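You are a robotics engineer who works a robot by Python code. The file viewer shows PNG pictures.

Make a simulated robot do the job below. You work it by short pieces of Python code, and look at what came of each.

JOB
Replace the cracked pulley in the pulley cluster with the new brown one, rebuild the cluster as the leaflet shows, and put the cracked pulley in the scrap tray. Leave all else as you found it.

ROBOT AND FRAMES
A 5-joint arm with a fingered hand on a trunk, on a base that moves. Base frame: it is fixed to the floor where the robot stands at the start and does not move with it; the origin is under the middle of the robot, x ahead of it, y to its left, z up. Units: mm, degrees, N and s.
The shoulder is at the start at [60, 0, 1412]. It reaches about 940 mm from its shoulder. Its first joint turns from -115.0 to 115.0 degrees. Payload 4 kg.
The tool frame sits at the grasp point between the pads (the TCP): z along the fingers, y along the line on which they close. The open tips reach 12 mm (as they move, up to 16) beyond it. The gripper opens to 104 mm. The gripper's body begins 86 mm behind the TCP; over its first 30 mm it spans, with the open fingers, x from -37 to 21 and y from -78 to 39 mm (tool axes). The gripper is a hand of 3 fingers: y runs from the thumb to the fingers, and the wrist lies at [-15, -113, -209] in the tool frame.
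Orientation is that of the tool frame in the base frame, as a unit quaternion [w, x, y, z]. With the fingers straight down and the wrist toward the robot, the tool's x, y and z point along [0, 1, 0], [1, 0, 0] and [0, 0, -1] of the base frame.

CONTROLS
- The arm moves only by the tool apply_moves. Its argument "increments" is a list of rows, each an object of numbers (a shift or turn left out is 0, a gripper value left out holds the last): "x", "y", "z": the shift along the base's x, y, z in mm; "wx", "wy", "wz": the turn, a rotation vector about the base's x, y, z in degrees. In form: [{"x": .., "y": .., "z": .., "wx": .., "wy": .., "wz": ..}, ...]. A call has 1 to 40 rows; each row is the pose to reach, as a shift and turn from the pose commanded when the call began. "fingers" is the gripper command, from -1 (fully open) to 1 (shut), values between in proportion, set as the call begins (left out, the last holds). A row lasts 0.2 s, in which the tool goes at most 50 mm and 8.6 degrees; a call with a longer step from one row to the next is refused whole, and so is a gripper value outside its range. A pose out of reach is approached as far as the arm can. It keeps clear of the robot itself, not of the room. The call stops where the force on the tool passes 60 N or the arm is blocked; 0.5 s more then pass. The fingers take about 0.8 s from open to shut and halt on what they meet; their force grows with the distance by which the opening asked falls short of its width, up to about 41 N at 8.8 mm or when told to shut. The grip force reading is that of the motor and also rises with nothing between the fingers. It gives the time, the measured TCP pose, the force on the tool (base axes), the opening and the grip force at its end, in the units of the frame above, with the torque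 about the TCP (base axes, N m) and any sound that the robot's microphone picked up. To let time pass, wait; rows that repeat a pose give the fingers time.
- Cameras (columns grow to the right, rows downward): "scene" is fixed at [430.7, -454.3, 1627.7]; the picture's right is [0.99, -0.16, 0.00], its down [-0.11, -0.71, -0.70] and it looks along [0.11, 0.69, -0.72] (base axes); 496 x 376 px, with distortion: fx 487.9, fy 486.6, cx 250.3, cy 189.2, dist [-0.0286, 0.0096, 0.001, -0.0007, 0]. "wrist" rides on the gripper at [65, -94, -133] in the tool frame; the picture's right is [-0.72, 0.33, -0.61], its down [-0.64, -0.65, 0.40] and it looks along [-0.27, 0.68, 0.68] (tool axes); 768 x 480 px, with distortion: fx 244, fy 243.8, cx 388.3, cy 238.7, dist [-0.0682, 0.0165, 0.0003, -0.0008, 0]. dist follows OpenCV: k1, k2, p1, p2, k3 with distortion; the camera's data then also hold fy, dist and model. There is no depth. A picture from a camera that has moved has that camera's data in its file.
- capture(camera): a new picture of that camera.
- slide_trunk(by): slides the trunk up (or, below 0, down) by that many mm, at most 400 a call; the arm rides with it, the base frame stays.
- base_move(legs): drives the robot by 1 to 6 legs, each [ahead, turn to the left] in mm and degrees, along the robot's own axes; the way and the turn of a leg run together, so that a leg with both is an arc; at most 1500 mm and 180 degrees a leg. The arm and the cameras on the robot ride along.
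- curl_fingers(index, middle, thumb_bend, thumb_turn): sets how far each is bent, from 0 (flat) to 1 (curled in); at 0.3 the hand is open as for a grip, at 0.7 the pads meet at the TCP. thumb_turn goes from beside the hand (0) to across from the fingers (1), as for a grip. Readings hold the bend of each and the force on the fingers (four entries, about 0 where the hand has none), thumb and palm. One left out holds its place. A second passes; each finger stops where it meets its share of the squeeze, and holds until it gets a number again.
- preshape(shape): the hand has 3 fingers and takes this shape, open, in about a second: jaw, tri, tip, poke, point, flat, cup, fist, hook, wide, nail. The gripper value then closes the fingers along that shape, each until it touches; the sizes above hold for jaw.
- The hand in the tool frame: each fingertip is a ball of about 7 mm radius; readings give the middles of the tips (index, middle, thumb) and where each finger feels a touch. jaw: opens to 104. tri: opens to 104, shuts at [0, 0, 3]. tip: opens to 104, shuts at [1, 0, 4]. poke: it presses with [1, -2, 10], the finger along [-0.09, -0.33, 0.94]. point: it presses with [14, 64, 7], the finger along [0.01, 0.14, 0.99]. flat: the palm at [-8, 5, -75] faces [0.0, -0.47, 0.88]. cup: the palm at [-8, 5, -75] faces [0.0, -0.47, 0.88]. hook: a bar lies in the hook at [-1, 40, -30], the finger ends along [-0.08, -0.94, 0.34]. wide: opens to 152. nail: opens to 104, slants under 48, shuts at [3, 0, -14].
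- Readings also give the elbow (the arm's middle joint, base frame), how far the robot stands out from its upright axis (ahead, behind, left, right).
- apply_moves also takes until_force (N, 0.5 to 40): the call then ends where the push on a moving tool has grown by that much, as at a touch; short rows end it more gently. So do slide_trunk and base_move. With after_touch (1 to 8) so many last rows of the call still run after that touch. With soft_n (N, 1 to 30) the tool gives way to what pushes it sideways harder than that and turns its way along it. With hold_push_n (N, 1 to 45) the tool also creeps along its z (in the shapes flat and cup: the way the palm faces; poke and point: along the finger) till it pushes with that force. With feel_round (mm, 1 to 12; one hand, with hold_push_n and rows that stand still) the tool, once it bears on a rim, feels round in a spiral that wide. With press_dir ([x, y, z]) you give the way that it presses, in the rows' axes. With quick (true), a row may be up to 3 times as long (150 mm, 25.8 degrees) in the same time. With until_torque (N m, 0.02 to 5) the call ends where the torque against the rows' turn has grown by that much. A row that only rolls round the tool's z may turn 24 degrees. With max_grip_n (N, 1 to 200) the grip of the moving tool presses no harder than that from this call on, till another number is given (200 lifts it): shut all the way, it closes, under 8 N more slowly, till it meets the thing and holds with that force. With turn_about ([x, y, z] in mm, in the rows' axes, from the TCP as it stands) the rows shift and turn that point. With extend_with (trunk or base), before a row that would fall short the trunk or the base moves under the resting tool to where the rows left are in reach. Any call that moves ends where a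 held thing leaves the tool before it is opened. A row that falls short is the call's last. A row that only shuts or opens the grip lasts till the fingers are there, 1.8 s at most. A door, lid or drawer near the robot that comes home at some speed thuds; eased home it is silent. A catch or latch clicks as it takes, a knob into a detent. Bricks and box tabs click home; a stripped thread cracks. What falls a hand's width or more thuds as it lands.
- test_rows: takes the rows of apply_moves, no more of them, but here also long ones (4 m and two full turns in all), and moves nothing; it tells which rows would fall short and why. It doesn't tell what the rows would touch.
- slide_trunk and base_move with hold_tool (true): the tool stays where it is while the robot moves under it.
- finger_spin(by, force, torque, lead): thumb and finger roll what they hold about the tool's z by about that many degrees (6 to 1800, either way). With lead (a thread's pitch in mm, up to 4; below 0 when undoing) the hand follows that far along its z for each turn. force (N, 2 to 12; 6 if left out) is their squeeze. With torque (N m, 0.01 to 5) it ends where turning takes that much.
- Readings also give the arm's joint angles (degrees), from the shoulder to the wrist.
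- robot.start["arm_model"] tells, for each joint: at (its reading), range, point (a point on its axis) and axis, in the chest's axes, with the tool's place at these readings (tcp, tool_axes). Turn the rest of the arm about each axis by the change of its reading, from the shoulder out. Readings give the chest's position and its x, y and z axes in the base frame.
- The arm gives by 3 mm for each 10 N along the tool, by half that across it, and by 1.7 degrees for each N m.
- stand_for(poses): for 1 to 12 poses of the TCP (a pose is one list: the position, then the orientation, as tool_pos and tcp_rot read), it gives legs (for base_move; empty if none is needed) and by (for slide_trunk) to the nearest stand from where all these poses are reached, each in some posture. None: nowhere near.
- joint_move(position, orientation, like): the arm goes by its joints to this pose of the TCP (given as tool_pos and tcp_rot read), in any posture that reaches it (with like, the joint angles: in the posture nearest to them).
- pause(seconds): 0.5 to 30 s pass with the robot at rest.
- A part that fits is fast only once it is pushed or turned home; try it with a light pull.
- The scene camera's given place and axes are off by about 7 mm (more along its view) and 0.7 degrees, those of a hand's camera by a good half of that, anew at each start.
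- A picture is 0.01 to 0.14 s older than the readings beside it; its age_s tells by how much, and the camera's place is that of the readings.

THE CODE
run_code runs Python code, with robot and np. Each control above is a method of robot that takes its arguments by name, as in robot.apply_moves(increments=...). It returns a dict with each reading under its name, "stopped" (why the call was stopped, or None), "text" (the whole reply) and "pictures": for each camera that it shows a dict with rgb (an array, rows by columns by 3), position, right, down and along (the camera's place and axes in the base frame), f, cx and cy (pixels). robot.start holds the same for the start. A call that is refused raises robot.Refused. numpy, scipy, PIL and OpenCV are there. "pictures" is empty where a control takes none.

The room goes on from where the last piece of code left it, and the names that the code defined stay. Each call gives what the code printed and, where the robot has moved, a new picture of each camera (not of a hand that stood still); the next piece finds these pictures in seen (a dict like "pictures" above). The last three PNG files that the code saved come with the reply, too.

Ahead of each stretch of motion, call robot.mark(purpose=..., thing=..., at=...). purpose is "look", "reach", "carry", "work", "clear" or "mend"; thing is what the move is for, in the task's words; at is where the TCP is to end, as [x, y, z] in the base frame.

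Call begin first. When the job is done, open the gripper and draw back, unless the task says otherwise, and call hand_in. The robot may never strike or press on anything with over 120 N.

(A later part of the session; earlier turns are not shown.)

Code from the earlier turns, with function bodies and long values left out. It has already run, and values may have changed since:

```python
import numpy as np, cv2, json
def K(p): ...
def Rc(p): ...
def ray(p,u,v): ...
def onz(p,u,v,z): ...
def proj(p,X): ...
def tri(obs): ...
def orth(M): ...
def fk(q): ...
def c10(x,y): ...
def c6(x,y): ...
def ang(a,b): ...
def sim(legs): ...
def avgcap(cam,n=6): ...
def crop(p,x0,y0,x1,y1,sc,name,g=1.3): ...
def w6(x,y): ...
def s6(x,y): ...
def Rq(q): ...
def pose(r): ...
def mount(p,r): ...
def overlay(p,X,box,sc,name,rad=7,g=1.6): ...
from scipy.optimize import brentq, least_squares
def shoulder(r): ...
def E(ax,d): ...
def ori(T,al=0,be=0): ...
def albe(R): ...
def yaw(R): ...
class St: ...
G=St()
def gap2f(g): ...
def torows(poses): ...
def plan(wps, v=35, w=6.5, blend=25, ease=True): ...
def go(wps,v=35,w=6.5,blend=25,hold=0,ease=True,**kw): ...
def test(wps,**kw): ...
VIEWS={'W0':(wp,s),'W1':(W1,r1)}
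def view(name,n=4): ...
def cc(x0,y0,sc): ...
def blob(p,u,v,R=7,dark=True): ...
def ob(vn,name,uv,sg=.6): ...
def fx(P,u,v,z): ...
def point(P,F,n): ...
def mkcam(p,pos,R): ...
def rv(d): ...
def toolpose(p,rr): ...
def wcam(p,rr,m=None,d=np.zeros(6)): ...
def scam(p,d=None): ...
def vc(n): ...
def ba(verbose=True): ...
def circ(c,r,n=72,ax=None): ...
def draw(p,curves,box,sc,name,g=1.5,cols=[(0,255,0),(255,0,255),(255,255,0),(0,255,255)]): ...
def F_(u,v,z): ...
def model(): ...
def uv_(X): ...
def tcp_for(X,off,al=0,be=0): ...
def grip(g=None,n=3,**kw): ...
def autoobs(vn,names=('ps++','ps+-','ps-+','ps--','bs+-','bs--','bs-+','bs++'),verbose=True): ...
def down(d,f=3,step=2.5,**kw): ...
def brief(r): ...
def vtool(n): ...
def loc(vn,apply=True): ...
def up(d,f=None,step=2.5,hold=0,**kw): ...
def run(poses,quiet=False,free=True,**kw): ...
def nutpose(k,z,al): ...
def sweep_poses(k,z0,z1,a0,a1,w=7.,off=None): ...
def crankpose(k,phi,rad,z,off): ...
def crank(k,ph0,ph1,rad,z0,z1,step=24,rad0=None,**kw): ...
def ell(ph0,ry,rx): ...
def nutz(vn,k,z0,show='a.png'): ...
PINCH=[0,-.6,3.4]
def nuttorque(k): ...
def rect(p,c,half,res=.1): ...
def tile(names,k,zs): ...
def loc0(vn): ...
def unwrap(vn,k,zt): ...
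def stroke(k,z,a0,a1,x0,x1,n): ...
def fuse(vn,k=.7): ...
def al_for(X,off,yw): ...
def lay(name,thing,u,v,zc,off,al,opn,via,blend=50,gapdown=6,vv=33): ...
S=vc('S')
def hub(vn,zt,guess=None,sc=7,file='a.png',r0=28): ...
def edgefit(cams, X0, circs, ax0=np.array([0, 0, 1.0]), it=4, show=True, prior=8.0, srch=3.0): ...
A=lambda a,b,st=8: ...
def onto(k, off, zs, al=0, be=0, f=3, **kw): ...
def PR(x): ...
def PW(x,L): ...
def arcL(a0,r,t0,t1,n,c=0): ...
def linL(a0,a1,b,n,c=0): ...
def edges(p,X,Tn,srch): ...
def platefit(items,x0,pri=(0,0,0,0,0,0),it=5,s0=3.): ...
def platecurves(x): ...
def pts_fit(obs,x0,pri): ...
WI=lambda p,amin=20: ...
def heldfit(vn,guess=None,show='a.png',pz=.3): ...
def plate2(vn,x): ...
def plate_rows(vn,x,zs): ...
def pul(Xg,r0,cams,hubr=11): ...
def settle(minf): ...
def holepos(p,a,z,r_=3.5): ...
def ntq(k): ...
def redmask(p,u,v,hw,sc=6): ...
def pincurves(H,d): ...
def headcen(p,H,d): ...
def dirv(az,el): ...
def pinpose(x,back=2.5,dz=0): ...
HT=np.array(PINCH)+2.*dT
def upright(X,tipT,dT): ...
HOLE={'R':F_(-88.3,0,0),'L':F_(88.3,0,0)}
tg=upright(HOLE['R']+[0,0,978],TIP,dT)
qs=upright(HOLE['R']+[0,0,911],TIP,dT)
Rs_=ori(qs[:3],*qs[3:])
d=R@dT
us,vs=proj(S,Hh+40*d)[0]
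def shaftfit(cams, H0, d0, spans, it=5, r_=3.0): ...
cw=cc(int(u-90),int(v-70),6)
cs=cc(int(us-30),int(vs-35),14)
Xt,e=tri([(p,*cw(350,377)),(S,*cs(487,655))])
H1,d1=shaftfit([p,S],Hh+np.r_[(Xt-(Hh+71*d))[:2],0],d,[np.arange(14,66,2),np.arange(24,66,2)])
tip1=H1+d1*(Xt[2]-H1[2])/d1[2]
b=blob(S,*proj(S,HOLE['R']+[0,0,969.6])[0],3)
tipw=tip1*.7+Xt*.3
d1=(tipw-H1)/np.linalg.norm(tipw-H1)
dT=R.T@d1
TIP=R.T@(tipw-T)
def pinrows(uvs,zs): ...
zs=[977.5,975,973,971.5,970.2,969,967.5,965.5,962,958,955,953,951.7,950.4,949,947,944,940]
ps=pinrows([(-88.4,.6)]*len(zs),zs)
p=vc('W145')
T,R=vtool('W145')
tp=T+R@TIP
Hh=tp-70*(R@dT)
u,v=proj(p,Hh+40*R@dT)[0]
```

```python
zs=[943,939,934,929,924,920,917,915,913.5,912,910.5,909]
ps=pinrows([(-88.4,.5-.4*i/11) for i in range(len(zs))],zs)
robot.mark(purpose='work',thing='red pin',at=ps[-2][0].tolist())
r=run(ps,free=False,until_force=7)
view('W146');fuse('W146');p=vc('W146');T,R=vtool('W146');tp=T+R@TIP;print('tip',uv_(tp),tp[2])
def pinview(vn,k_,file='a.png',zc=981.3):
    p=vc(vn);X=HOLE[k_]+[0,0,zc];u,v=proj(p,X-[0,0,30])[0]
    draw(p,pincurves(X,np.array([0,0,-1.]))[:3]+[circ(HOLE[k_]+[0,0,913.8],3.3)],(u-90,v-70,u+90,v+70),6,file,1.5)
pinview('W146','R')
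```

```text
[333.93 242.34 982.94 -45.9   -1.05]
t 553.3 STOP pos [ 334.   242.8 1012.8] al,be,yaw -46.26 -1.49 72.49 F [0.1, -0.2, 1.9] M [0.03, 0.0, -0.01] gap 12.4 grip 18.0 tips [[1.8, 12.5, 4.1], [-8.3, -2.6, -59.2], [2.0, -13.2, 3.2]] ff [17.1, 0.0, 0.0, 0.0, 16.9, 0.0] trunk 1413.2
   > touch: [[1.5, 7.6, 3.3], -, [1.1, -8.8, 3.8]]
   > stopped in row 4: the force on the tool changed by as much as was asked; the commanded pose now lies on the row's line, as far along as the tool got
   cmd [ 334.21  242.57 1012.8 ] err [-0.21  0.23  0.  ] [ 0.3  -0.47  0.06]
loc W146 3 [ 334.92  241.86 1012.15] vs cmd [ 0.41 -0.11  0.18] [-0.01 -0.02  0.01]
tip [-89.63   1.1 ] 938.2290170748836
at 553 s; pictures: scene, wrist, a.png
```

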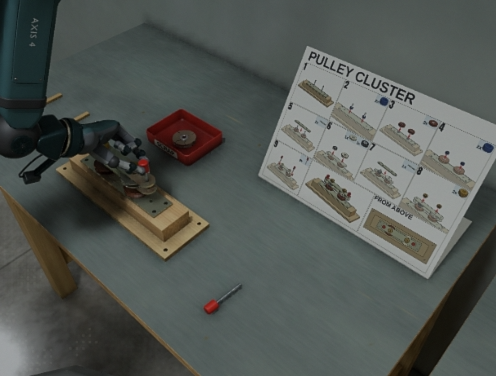

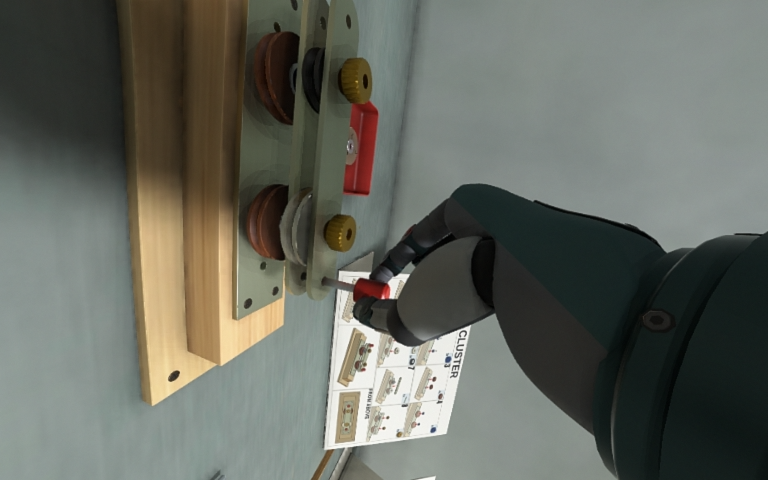

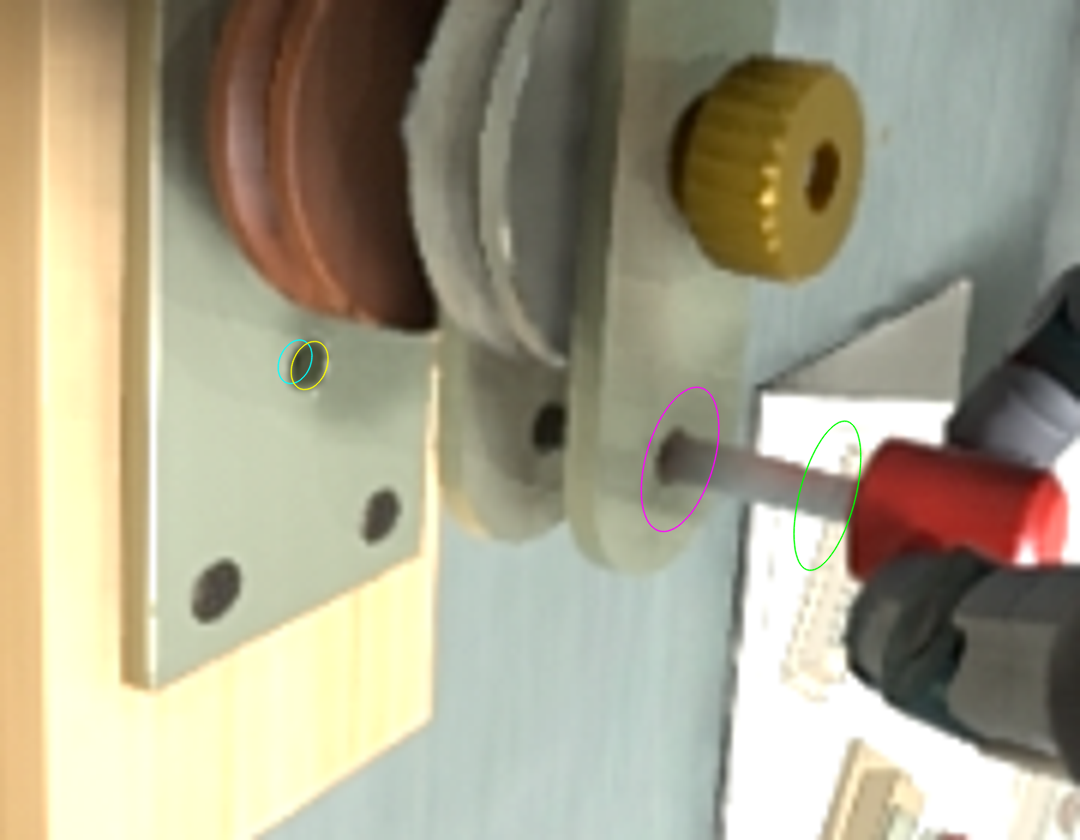

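```python
zs=[938,936,933,929,925,921,917.5]
ps=pinrows([(-88.3,.6)]*len(zs),zs)
r=run(ps,free=False,until_force=8)
view('W147');fuse('W147');p=vc('W147');T,R=vtool('W147');tp=T+R@TIP;print('tip',uv_(tp),tp[2])
pinview('W147','R');S['rgb']=avgcap('scene',10)['rgb'];crop(S,120,150,180,220,14,'b.png',1.6)
```

```text
[334.26 242.73 991.44 -45.9   -1.05]
t 554.7 STOP pos [ 333.4  244.5 1009.8] al,be,yaw -45.81 -1.07 72.71 F [-0.4, -0.9, 0.6] M [-0.03, -0.02, -0.02] gap 13.8 grip 15.8 tips [[0.4, 12.4, 3.6], [-8.1, -2.4, -58.5], [2.0, -13.2, 3.2]] ff [14.1, 0.0, 0.1, 0.0, 15.0, 0.0] trunk 1413.2
   > touch: [[1.3, 8.4, 3.3], -, [1.0, -8.8, 2.6]]
   > stopped in row 4: the force on the tool changed by as much as was asked; the commanded pose now lies on the row's line, as far along as the tool got
   cmd [ 334.26  242.73 1009.8 ] err [-0.86  1.77  0.  ] [0.04 0.08 0.28]
loc W147 3 [ 334.18  242.76 1009.98] vs cmd [ 0.08 -0.14  0.06] [-0.02 -0.01  0.  ]
tip [-88.38   0.45] 936.0444410328231
at 555 s; pictures: scene, wrist, a.png, b.png
```

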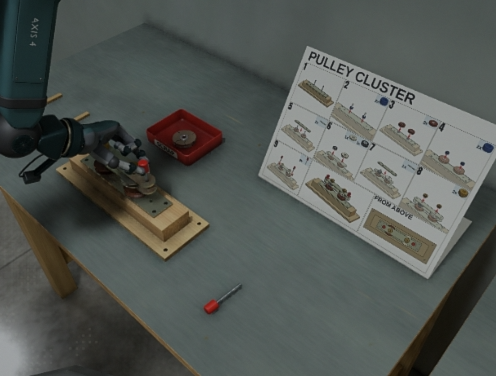

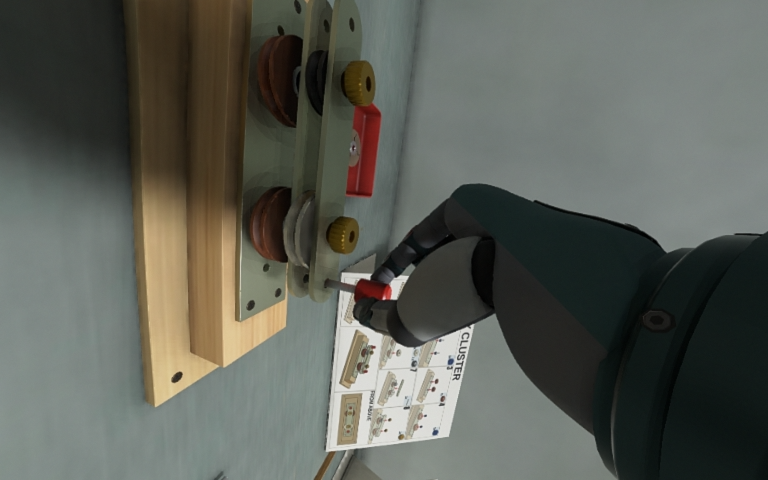

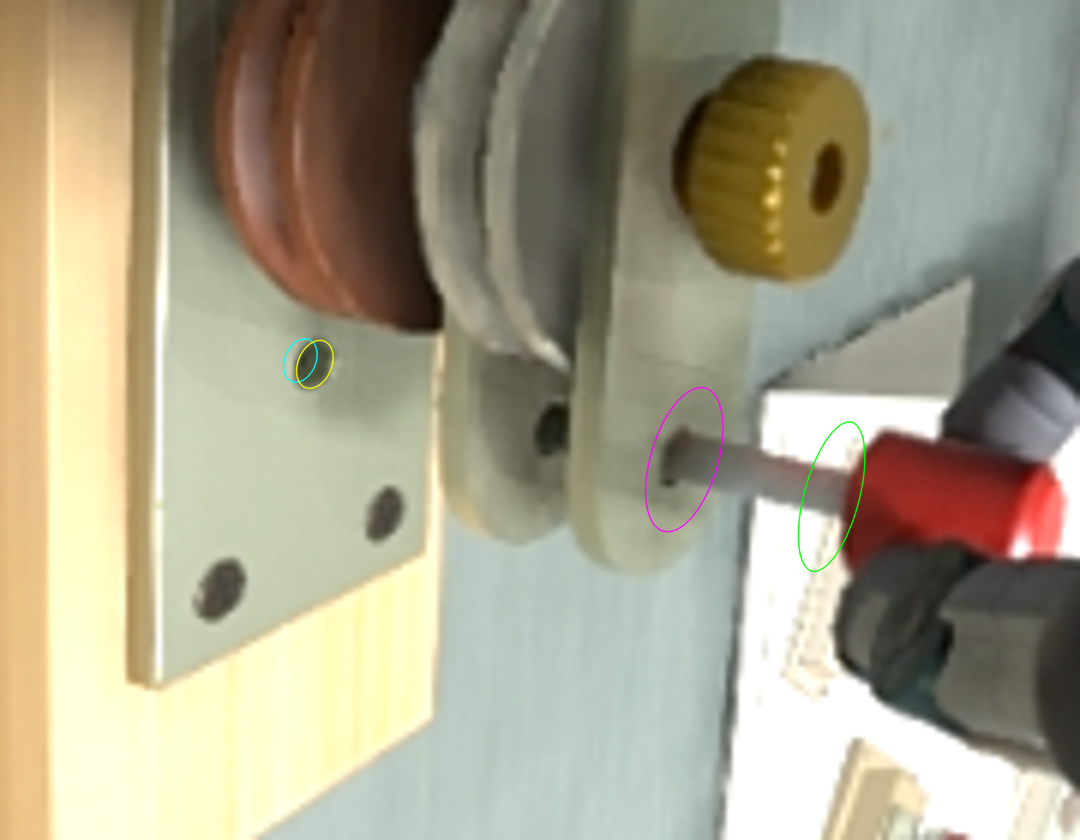

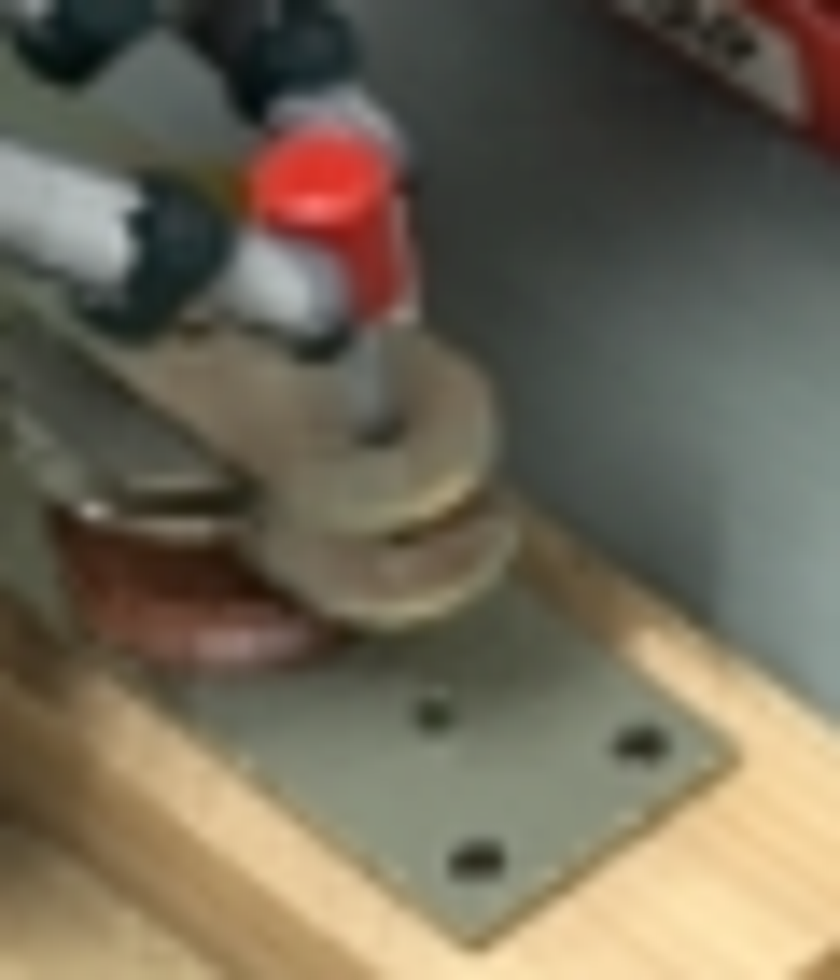

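```python
ims=[]
for vn in('W144','W145','W146','W147'):
    crop(VIEWS[vn][0],280,255,410,325,5,'t.png',1.5);ims.append(cv2.imread('t.png'))
cv2.imwrite('a.png',np.vstack([np.hstack(ims[:2]),np.hstack(ims[2:])]))
c_=redmask(S,*cc(120,150,14)(335,220),12);print(c_)
for q in G.log[-3:]: print(q[2]['text'].split('\n')[-3:],q[2]['force'])
Xh=tri([(p,*proj(p,T+R@HT)[0]),(S,*cc(120,150,14)(318,180))]);print(Xh)
zt=[ (z,np.round(proj(S,HOLE['R']+[0,0,z])[0],1)) for z in (1012,1016,1020,1024)];print(zt,cc(120,150,14)(318,180))
```

```text
[143.29 164.73]
['chest position: [-50.9, 12.2, 1413.2]', 'chest axes: [[0.4179, 0.9085, 0.0], [-0.9085, 0.4179, 0.0], [0.0, 0.0, 1.0]]', "stopped in row 18: the force on the tool changed by as much as was asked; the commanded pose now lies on the row's line, as far along as the tool got"] [-0.3, -0.2, -2.1]
['chest position: [-51.2, 12.1, 1413.2]', 'chest axes: [[0.4179, 0.9085, 0.0001], [-0.9085, 0.4179, -0.0001], [-0.0002, 0.0, 1.0]]', "stopped in row 4: the force on the tool changed by as much as was asked; the commanded pose now lies on the row's line, as far along as the tool got"] [0.1, -0.2, 1.9]
['chest position: [-51.1, 12.0, 1413.2]', 'chest axes: [[0.418, 0.9085, 0.0001], [-0.9085, 0.418, -0.0001], [-0.0001, -0.0001, 1.0]]', "stopped in row 4: the force on the tool changed by as much as was asked; the commanded pose now lies on the row's line, as far along as the tool got"] [-0.4, -0.9, 0.6]
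(array([ 334.93,  243.87, 1009.37]), [4.3, 4.3])
[(1012, array([142.9, 164.5])), (1016, array([142.6, 163. ])), (1020, array([142.2, 161.4])), (1024, array([141.9, 159.8]))] (142.21428571428572, 162.35714285714286)
at 555 s; pictures: t.png, a.png
```

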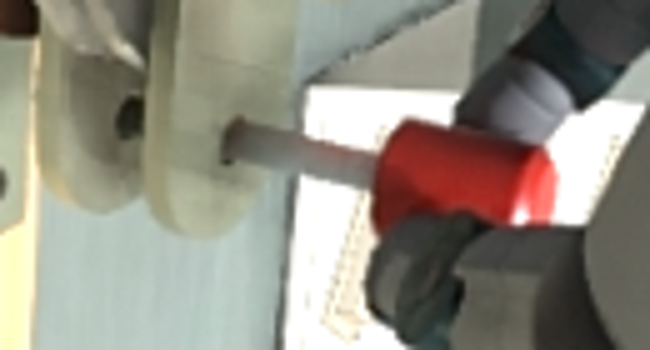

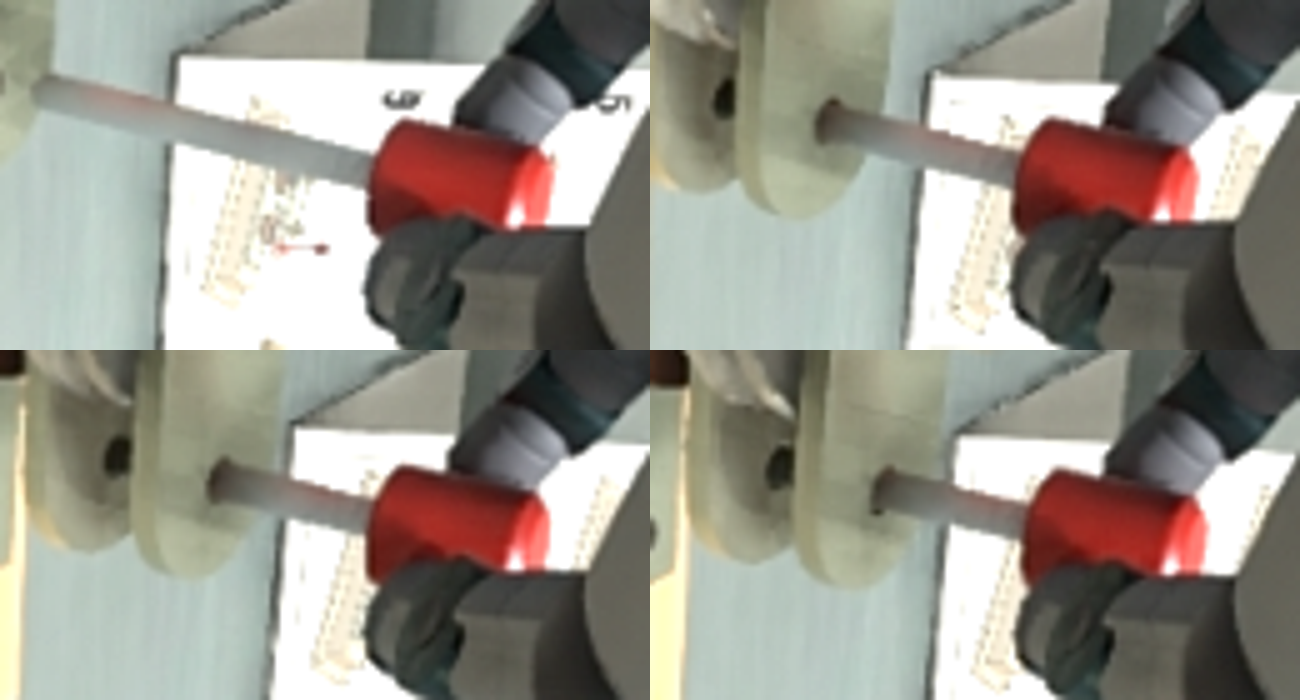

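```python
robot.mark(purpose='mend',thing='red pin',at=G.T.tolist())
r=grip(29,n=2)
view('W148');fuse('W148');pinview('W148','R');S['rgb']=avgcap('scene',10)['rgb'];crop(S,120,150,180,220,14,'b.png',1.6)
```

```text
t 556.0  pos [ 334.4  244.1 1009.7] al,be,yaw -45.57 -0.91 72.42 F [0.2, 0.0, 0.5] M [0.01, 0.01, -0.02] gap 29.2 grip 0.0 tips [[1.4, 21.7, 3.8], [-9.5, -4.3, -48.0], [0.5, -23.0, 3.3]] ff [0.0, 0.1, 0.0, 0.0, 0.0, 0.0] trunk 1413.3
   > mean force: [-0.19, 0.02, 0.09]
   cmd [ 334.21  242.75 1009.93] err [ 0.19  1.35 -0.23] [ 0.03  0.36 -0.13]
loc W148 3 [ 334.52  243.33 1009.73] vs cmd [-0.25  0.19 -0.41] [ 0.01  0.02 -0.  ]
at 556 s; pictures: scene, wrist, a.png, b.png
```

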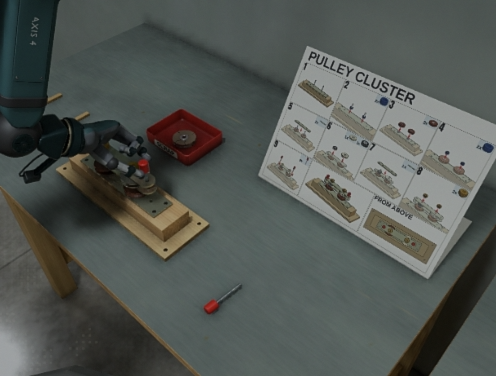

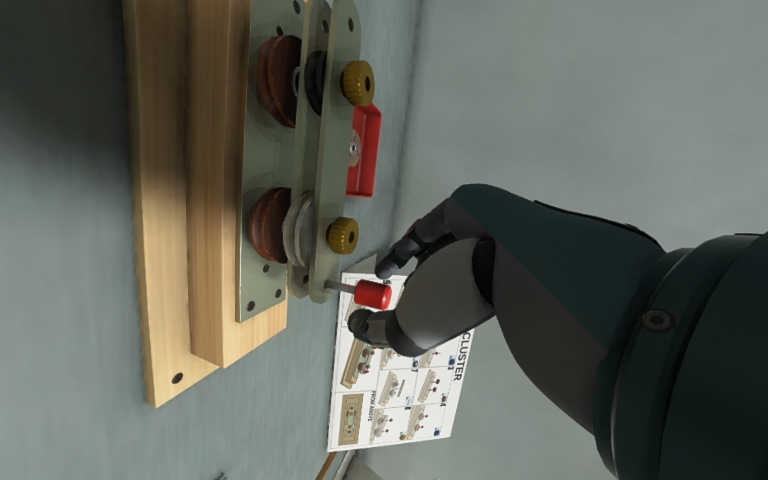

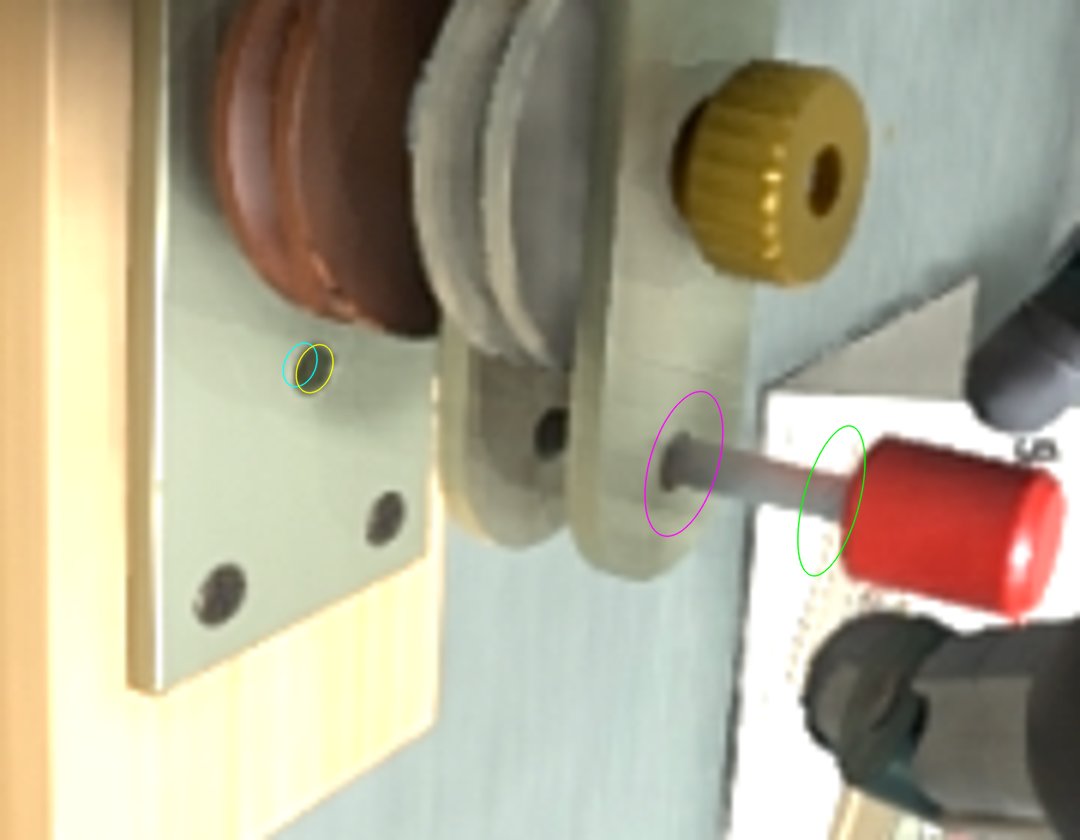

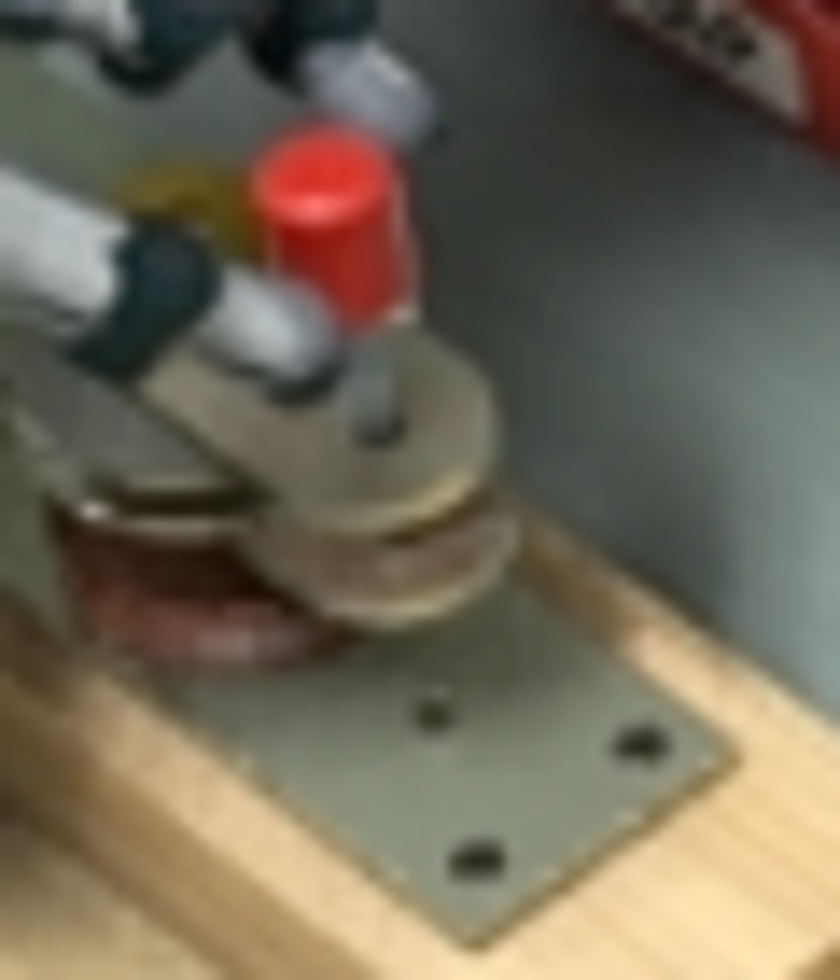

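```python
p=vc('W148')
def headfit(p,H,useS=True):
    obs=[(p,redmask(p,*proj(p,H)[0],30))]
    if useS: obs.append((S,redmask(S,*proj(S,H)[0],12)))
    dd=np.array([0,0,-1.])
    def hc(q,X):
        P=proj(q,np.r_[circ(X+[0,0,10.7],8.3),circ(X+[0,0,9.5],9),circ(X-[0,0,10.7],9)]);M=cv2.moments(cv2.convexHull(P.astype(np.float32)));return np.array([M['m10'],M['m01']])/M['m00']
    f=lambda X:np.concatenate([hc(q,X)-c_ for q,c_ in obs]+([] if useS else [[(X[0]-H[0])*3,(X[1]-H[1])*3]]))
    sol=least_squares(f,H,jac=lambda x:np.array([(f(x+e*.2)-f(x-e*.2))/.4 for e in np.eye(3)]).T);print('head',np.round(uv_(sol.x),2),round(sol.x[2],2),np.round(sol.fun,2));return sol.x
Hn=headfit(p,HOLE['R']+[0,0,1007])
draw(p,pincurves(Hn,np.array([0,0,-1.]))+[circ(HOLE['R']+[0,0,969.6],3.5),circ(HOLE['R']+[0,0,951.6],3.5)],(285,255,400,320),10,'a.png',1.5)
for vn in('W145','W146','W147','W148'): print(vn,holepos(vc(vn),88.3,969.6),holepos(vc(vn),88.3,951.6))
loc0('W4');print('orig',end=' ');p0=vc('W3') if 'W3' in VIEWS else None
for vn in('W1','W2','W3','W8','W9'):
    if vn in VIEWS:
        for kk in 'LR':
            try: print(vn,kk,end=' ');headfit(vc(vn),HOLE[kk]+[0,0,981.3],False)
            except Exception as e: print('-')
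```

```text
head [-87.96   0.04] 1007.36 [ 0.39 -0.18  0.07  1.16]
W145 [88.05  1.1 ] [87.84 -0.1 ]
W146 [87.72  0.69] [87.46 -0.41]
W147 [87.63  0.67] [87.39 -0.43]
W148 [87.32  0.68] [87.07 -0.46]
loc W4 4 [225.04 380.4  984.44] vs cmd [-0.09  0.17 -0.39] [ 0.02  0.01 -0.02]
orig W1 L head [88.28  0.01] 981.64 [-0.09 -0.02  0.05 -0.02]
W1 R head [-86.87   2.04] 950.1 [ 5.37 20.72  2.14  7.15]
W2 L head [88.62  0.01] 983.02 [-0.51  1.83 -0.57  0.76]
W2 R -
W3 L head [88.62  0.01] 985.27 [-0.36  2.   -0.57  0.76]
W3 R -
W8 L -
W8 R -
W9 L -
W9 R head [-88.38  -0.04] 981.39 [ 0.12 -0.59  0.06 -0.27]
at 556 s; pictures: a.png
```

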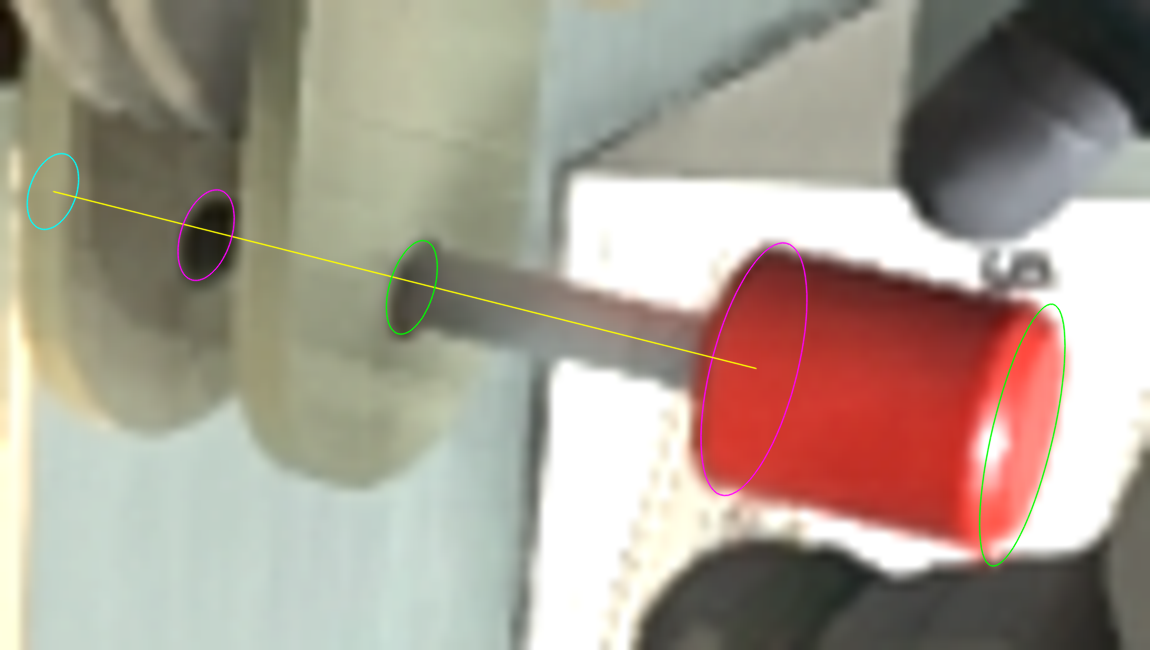

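```python
BEAK=np.array([.4,-.6,11.5])
tg=np.array(tcp_for(np.r_[Hn[:2],Hn[2]+10.7+4],BEAK,0));print(tg)
robot.mark(purpose='reach',thing='red pin',at=tg[:3].tolist())
Tq=G.T.copy();ab=albe(G.R)
r=go([np.r_[Tq+[0,0,12],ab[0]+1,ab[1]],np.r_[Tq+[.5,0,27],ab[0]+6,0]],v=14,ease=False,blend=4)
r=go([tg+[0,0,4,-15,0],tg],v=14,w=7.5,blend=4,fingers=gap2f(1.5),max_grip_n=6)
view('W149');fuse('W149');p=vc('W149');T,R=vtool('W149');print('head top in tool',R.T@(Hn+[0,0,10.7]-T))
u,v=proj(p,Hn)[0];draw(p,pincurves(Hn,np.array([0,0,-1.]))[:2],(u-60,v-60,u+60,v+60),8,'a.png',1.6)
S['rgb']=avgcap('scene',10)['rgb'];crop(S,120,135,180,205,14,'b.png',1.6)
```

```text
[ 336.89  241.23 1033.56    0.      0.  ]
t 556.8  pos [ 333.7  242.7 1038.1] al,be,yaw -39.61 0.08 69.14 F [-0.1, -0.7, 0.6] M [-0.04, 0.0, 0.0] gap 30.0 grip 0.0 tips [[0.8, 22.2, 4.1], [-9.6, -4.5, -48.0], [0.5, -23.0, 3.3]] ff [0.0, 0.0, 0.0, 0.0, 0.0, 0.0] trunk 1413.2
   cmd [ 334.68  243.06 1037.05] err [-0.98 -0.36  1.05] [-0.01  0.18 -0.11]
t 559.5  pos [ 336.5  242.8 1033.9] al,be,yaw 0.19 0.13 23.57 F [-0.4, -0.4, 0.1] M [0.01, 0.01, -0.01] gap 0.2 grip 5.5 tips [[2.0, 3.8, 3.5], [-8.4, -2.6, -58.5], [-0.2, -5.5, 3.4]] ff [0.1, 0.0, 0.0, 0.1, 0.1, 0.0] trunk 1413.3
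   cmd [ 336.81  241.54 1033.63] err [-0.31  1.26  0.27] [0.1  0.15 0.02]
loc W149 3 [ 336.24  242.18 1035.02] vs cmd [-0.35 -0.6   0.91] [-0.02  0.04 -0.03]
head top in tool [-0.75 -0.28 16.96]
at 559 s; pictures: scene, wrist, a.png, b.png
```

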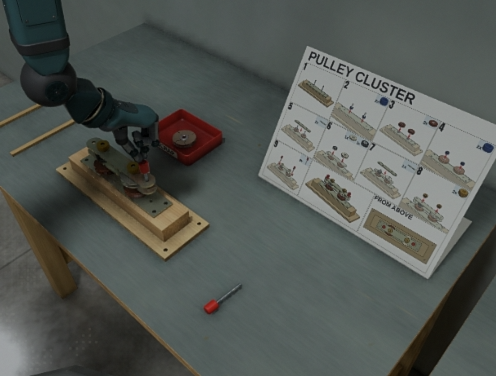

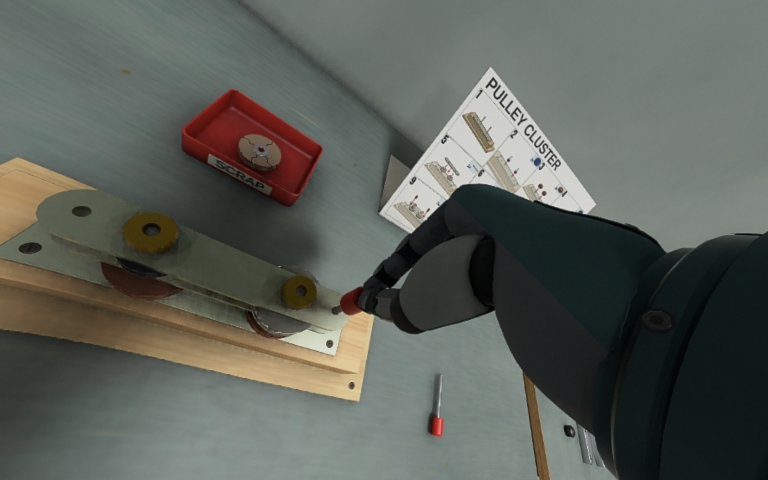

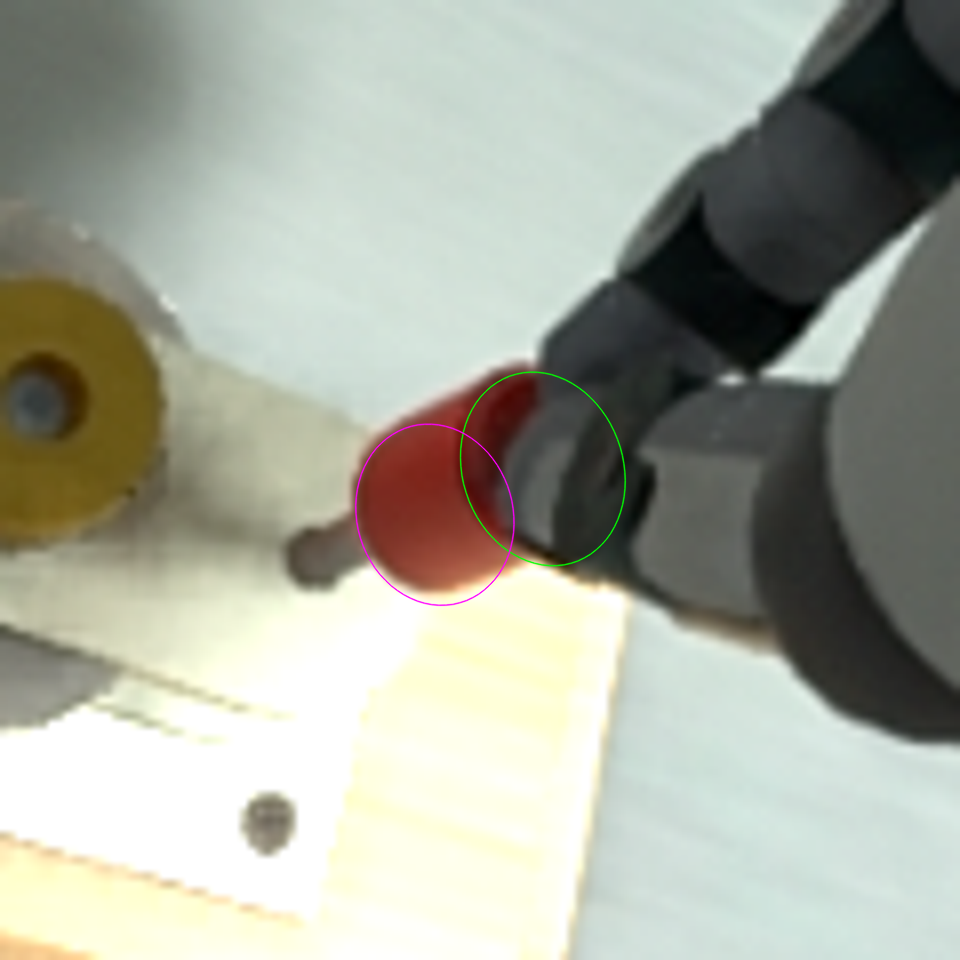

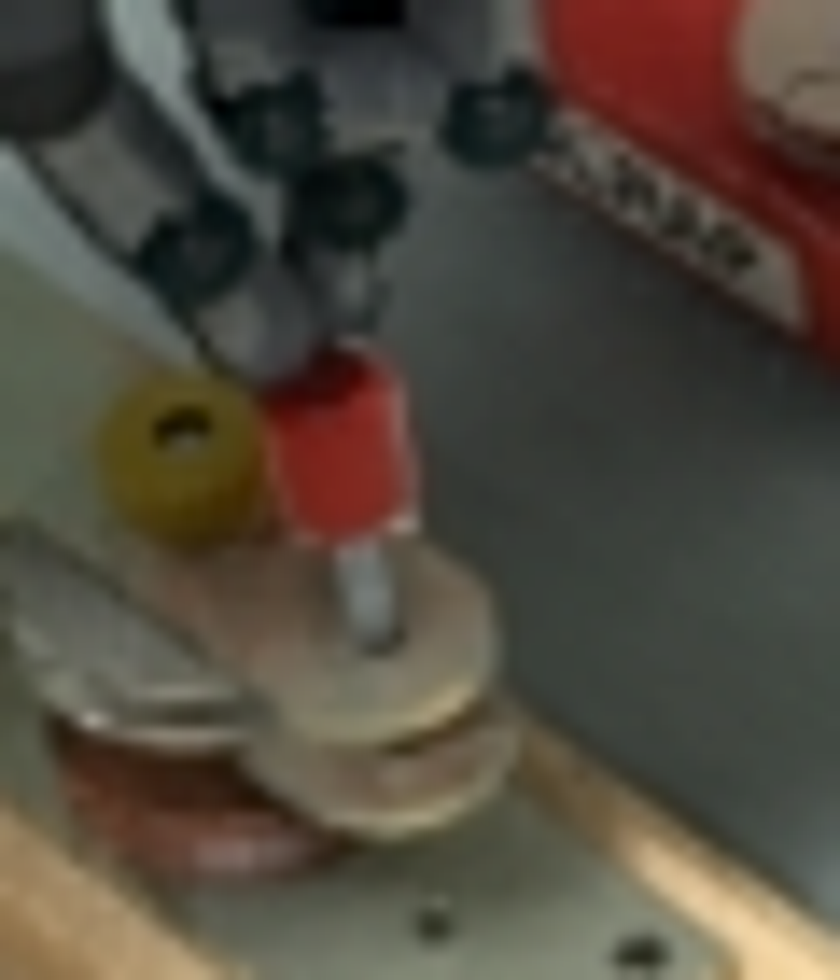

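```python
T1=G.T+G.R@np.array([-.8,.9,0])
ps=[(np.r_[T1[:2],z],ori(T1)) for z in np.r_[1032.5,np.arange(1030,1001,-2.)]]
robot.mark(purpose='work',thing='red pin',at=[T1[0],T1[1],1003.5])
r=run(ps,free=False,until_force=22)
view('W150');loc0('W150');p=vc('W150');T,R=vtool('W150')
pinview('W150','R');S['rgb']=avgcap('scene',10)['rgb'];crop(S,120,150,180,220,14,'b.png',1.6)
```

```text
t 563.0  pos [ 338.4  242.3 1003.8] al,be,yaw 0.16 -0.03 23.67 F [-0.6, -1.2, 8.0] M [-0.03, 0.06, -0.01] gap 0.2 grip 4.9 tips [[2.5, 3.1, 3.9], [-8.7, -3.0, -56.4], [0.1, -6.3, 3.0]] ff [0.0, 0.0, 0.1, 0.0, 11.1, 0.1] trunk 1413.3
   > touch: [-, -, [0.8, -6.0, 7.5]]
   > heard: snap
   cmd [ 337.56  241.61 1002.  ] err [0.84 0.69 1.8 ] [0.16 0.03 0.1 ]
loc W150 2 [ 338.58  241.46 1003.96] vs cmd [ 0.59 -0.51  0.43] [-0.04 -0.03  0.01]
at 563 s; pictures: scene, wrist, a.png, b.png
```

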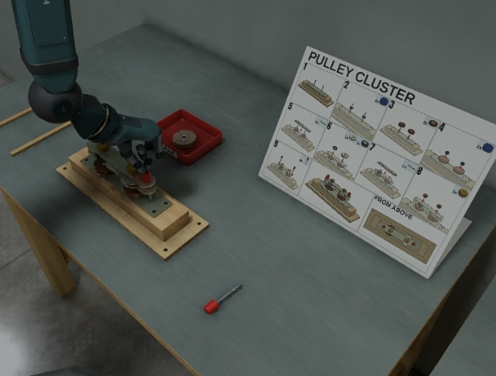

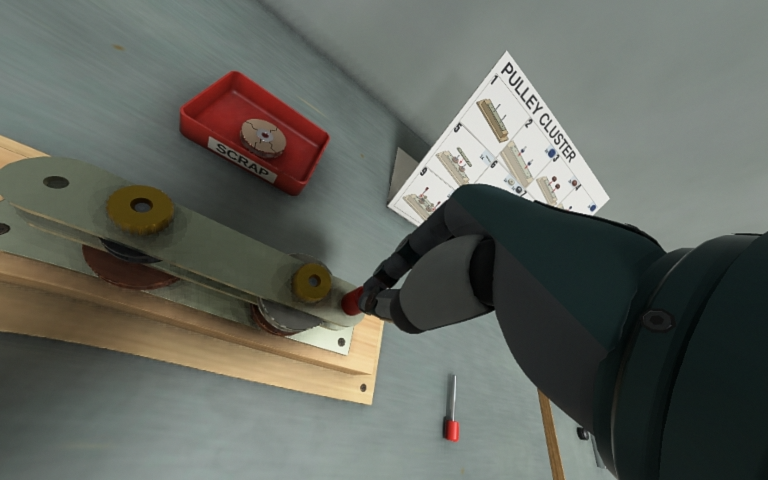

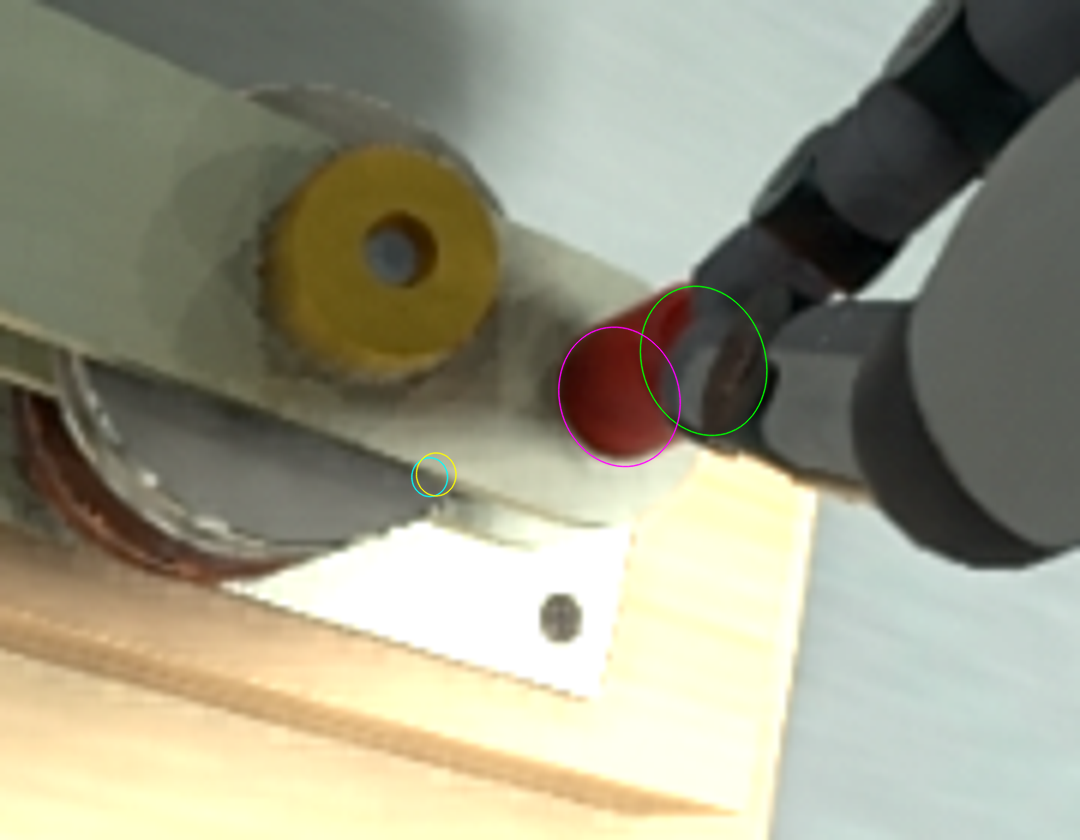

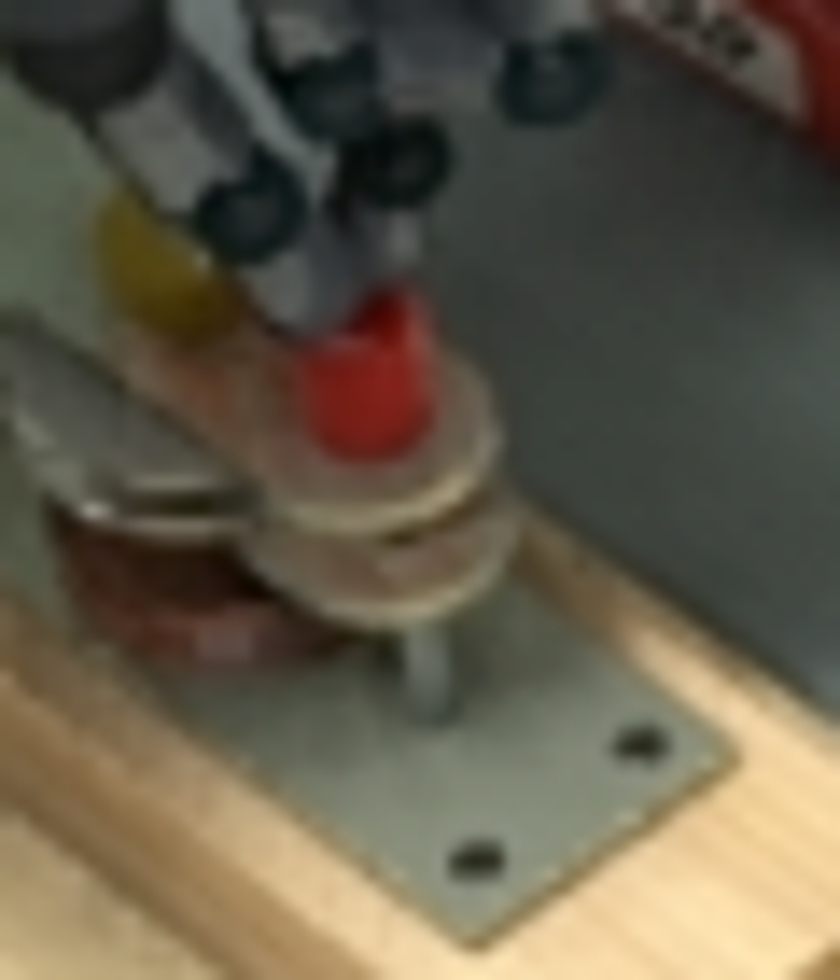

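```python
r=run([(G.T-[0,0,d_],G.R.copy()) for d_ in(1.2,2.4,3.4)],free=False,until_force=9)
zpress=G.Tm[2]
tg=np.array(tcp_for(HOLE['R']+[0,0,983],PINCH,0))
robot.mark(purpose='reach',thing='red pin',at=tg[:3].tolist())
G.T=G.T+[.6,0,0]
r=run([(np.r_[G.T[:2],1006.5],G.R.copy())],free=False)
r=grip(31,n=1,max_grip_n=14)
r=go([tg],v=10)
view('W151');fuse('W151');p=vc('W151');T,R=vtool('W151');print('pin in tool',R.T@(HOLE['R']+[0,0,983]-T));H_=headfit(p,HOLE['R']+[0,0,981.3],False)
pinview('W151','R')
```

```text
t 563.8  pos [ 337.   243.2 1002.8] al,be,yaw 0.06 -0.10 23.67 F [-0.1, -1.9, 10.1] M [-0.01, 0.05, 0.01] gap 0.2 grip 5.1 tips [[2.5, 3.1, 3.9], [-8.7, -3.0, -56.4], [0.1, -6.3, 3.0]] ff [0.0, 0.0, 0.1, 0.1, 11.5, 0.0] trunk 1413.0
   > touch: [-, -, [1.3, -6.3, 8.3]]
   cmd [337.56 241.61 998.6 ] err [-0.56  1.59  4.2 ] [ 0.1  -0.06  0.1 ]
t 564.4  pos [ 337.7  242.9 1007. ] al,be,yaw 0.10 0.06 23.67 F [0.2, 0.2, 0.2] M [0.0, 0.04, 0.01] gap 0.2 grip 6.2 tips [[3.5, 3.9, 4.3], [-8.6, -3.0, -57.4], [0.1, -6.3, 3.0]] ff [0.0, 0.0, 0.0, 0.1, 0.0, 0.0] trunk 1412.7
   cmd [ 338.16  241.61 1006.5 ] err [-0.46  1.29  0.5 ] [0.06 0.1  0.1 ]
t 565.5  pos [ 337.9  242.9 1006.9] al,be,yaw 0.10 0.06 23.67 F [-0.2, 0.5, -1.0] M [0.0, 0.0, 0.02] gap 30.4 grip 0.1 tips [[-0.1, 22.6, 4.1], [-8.7, -3.8, -47.6], [0.0, -22.9, 2.8]] ff [0.0, 0.1, 0.1, 0.0, 0.1, 0.1] trunk 1412.7
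   > mean force: [0.02, -0.14, 0.07]
   cmd [ 338.16  241.61 1006.5 ] err [-0.26  1.29  0.4 ] [0.06 0.1  0.1 ]
t 566.9  pos [336.1 242.4 985.7] al,be,yaw 0.10 0.06 23.67 F [0.3, -0.4, 0.6] M [0.0, 0.01, 0.02] gap 30.5 grip 0.1 tips [[-0.1, 22.6, 4.1], [-8.7, -3.8, -47.6], [0.0, -22.9, 2.8]] ff [0.1, 0.0, 0.1, 0.0, 0.0, 0.1] trunk 1412.7
   cmd [336.75 241.52 986.26] err [-0.65  0.88 -0.56] [0.05 0.08 0.08]
loc W151 1 [335.89 241.39 986.4 ] vs cmd [ 0.2  -0.59  0.34] [-0.04 -0.01  0.  ]
pin in tool [-0.49  0.31  3.39]
head [-88.2    0.12] 979.88 [0.4  0.92 0.1  0.47]
at 567 s; pictures: scene, wrist, a.png
```

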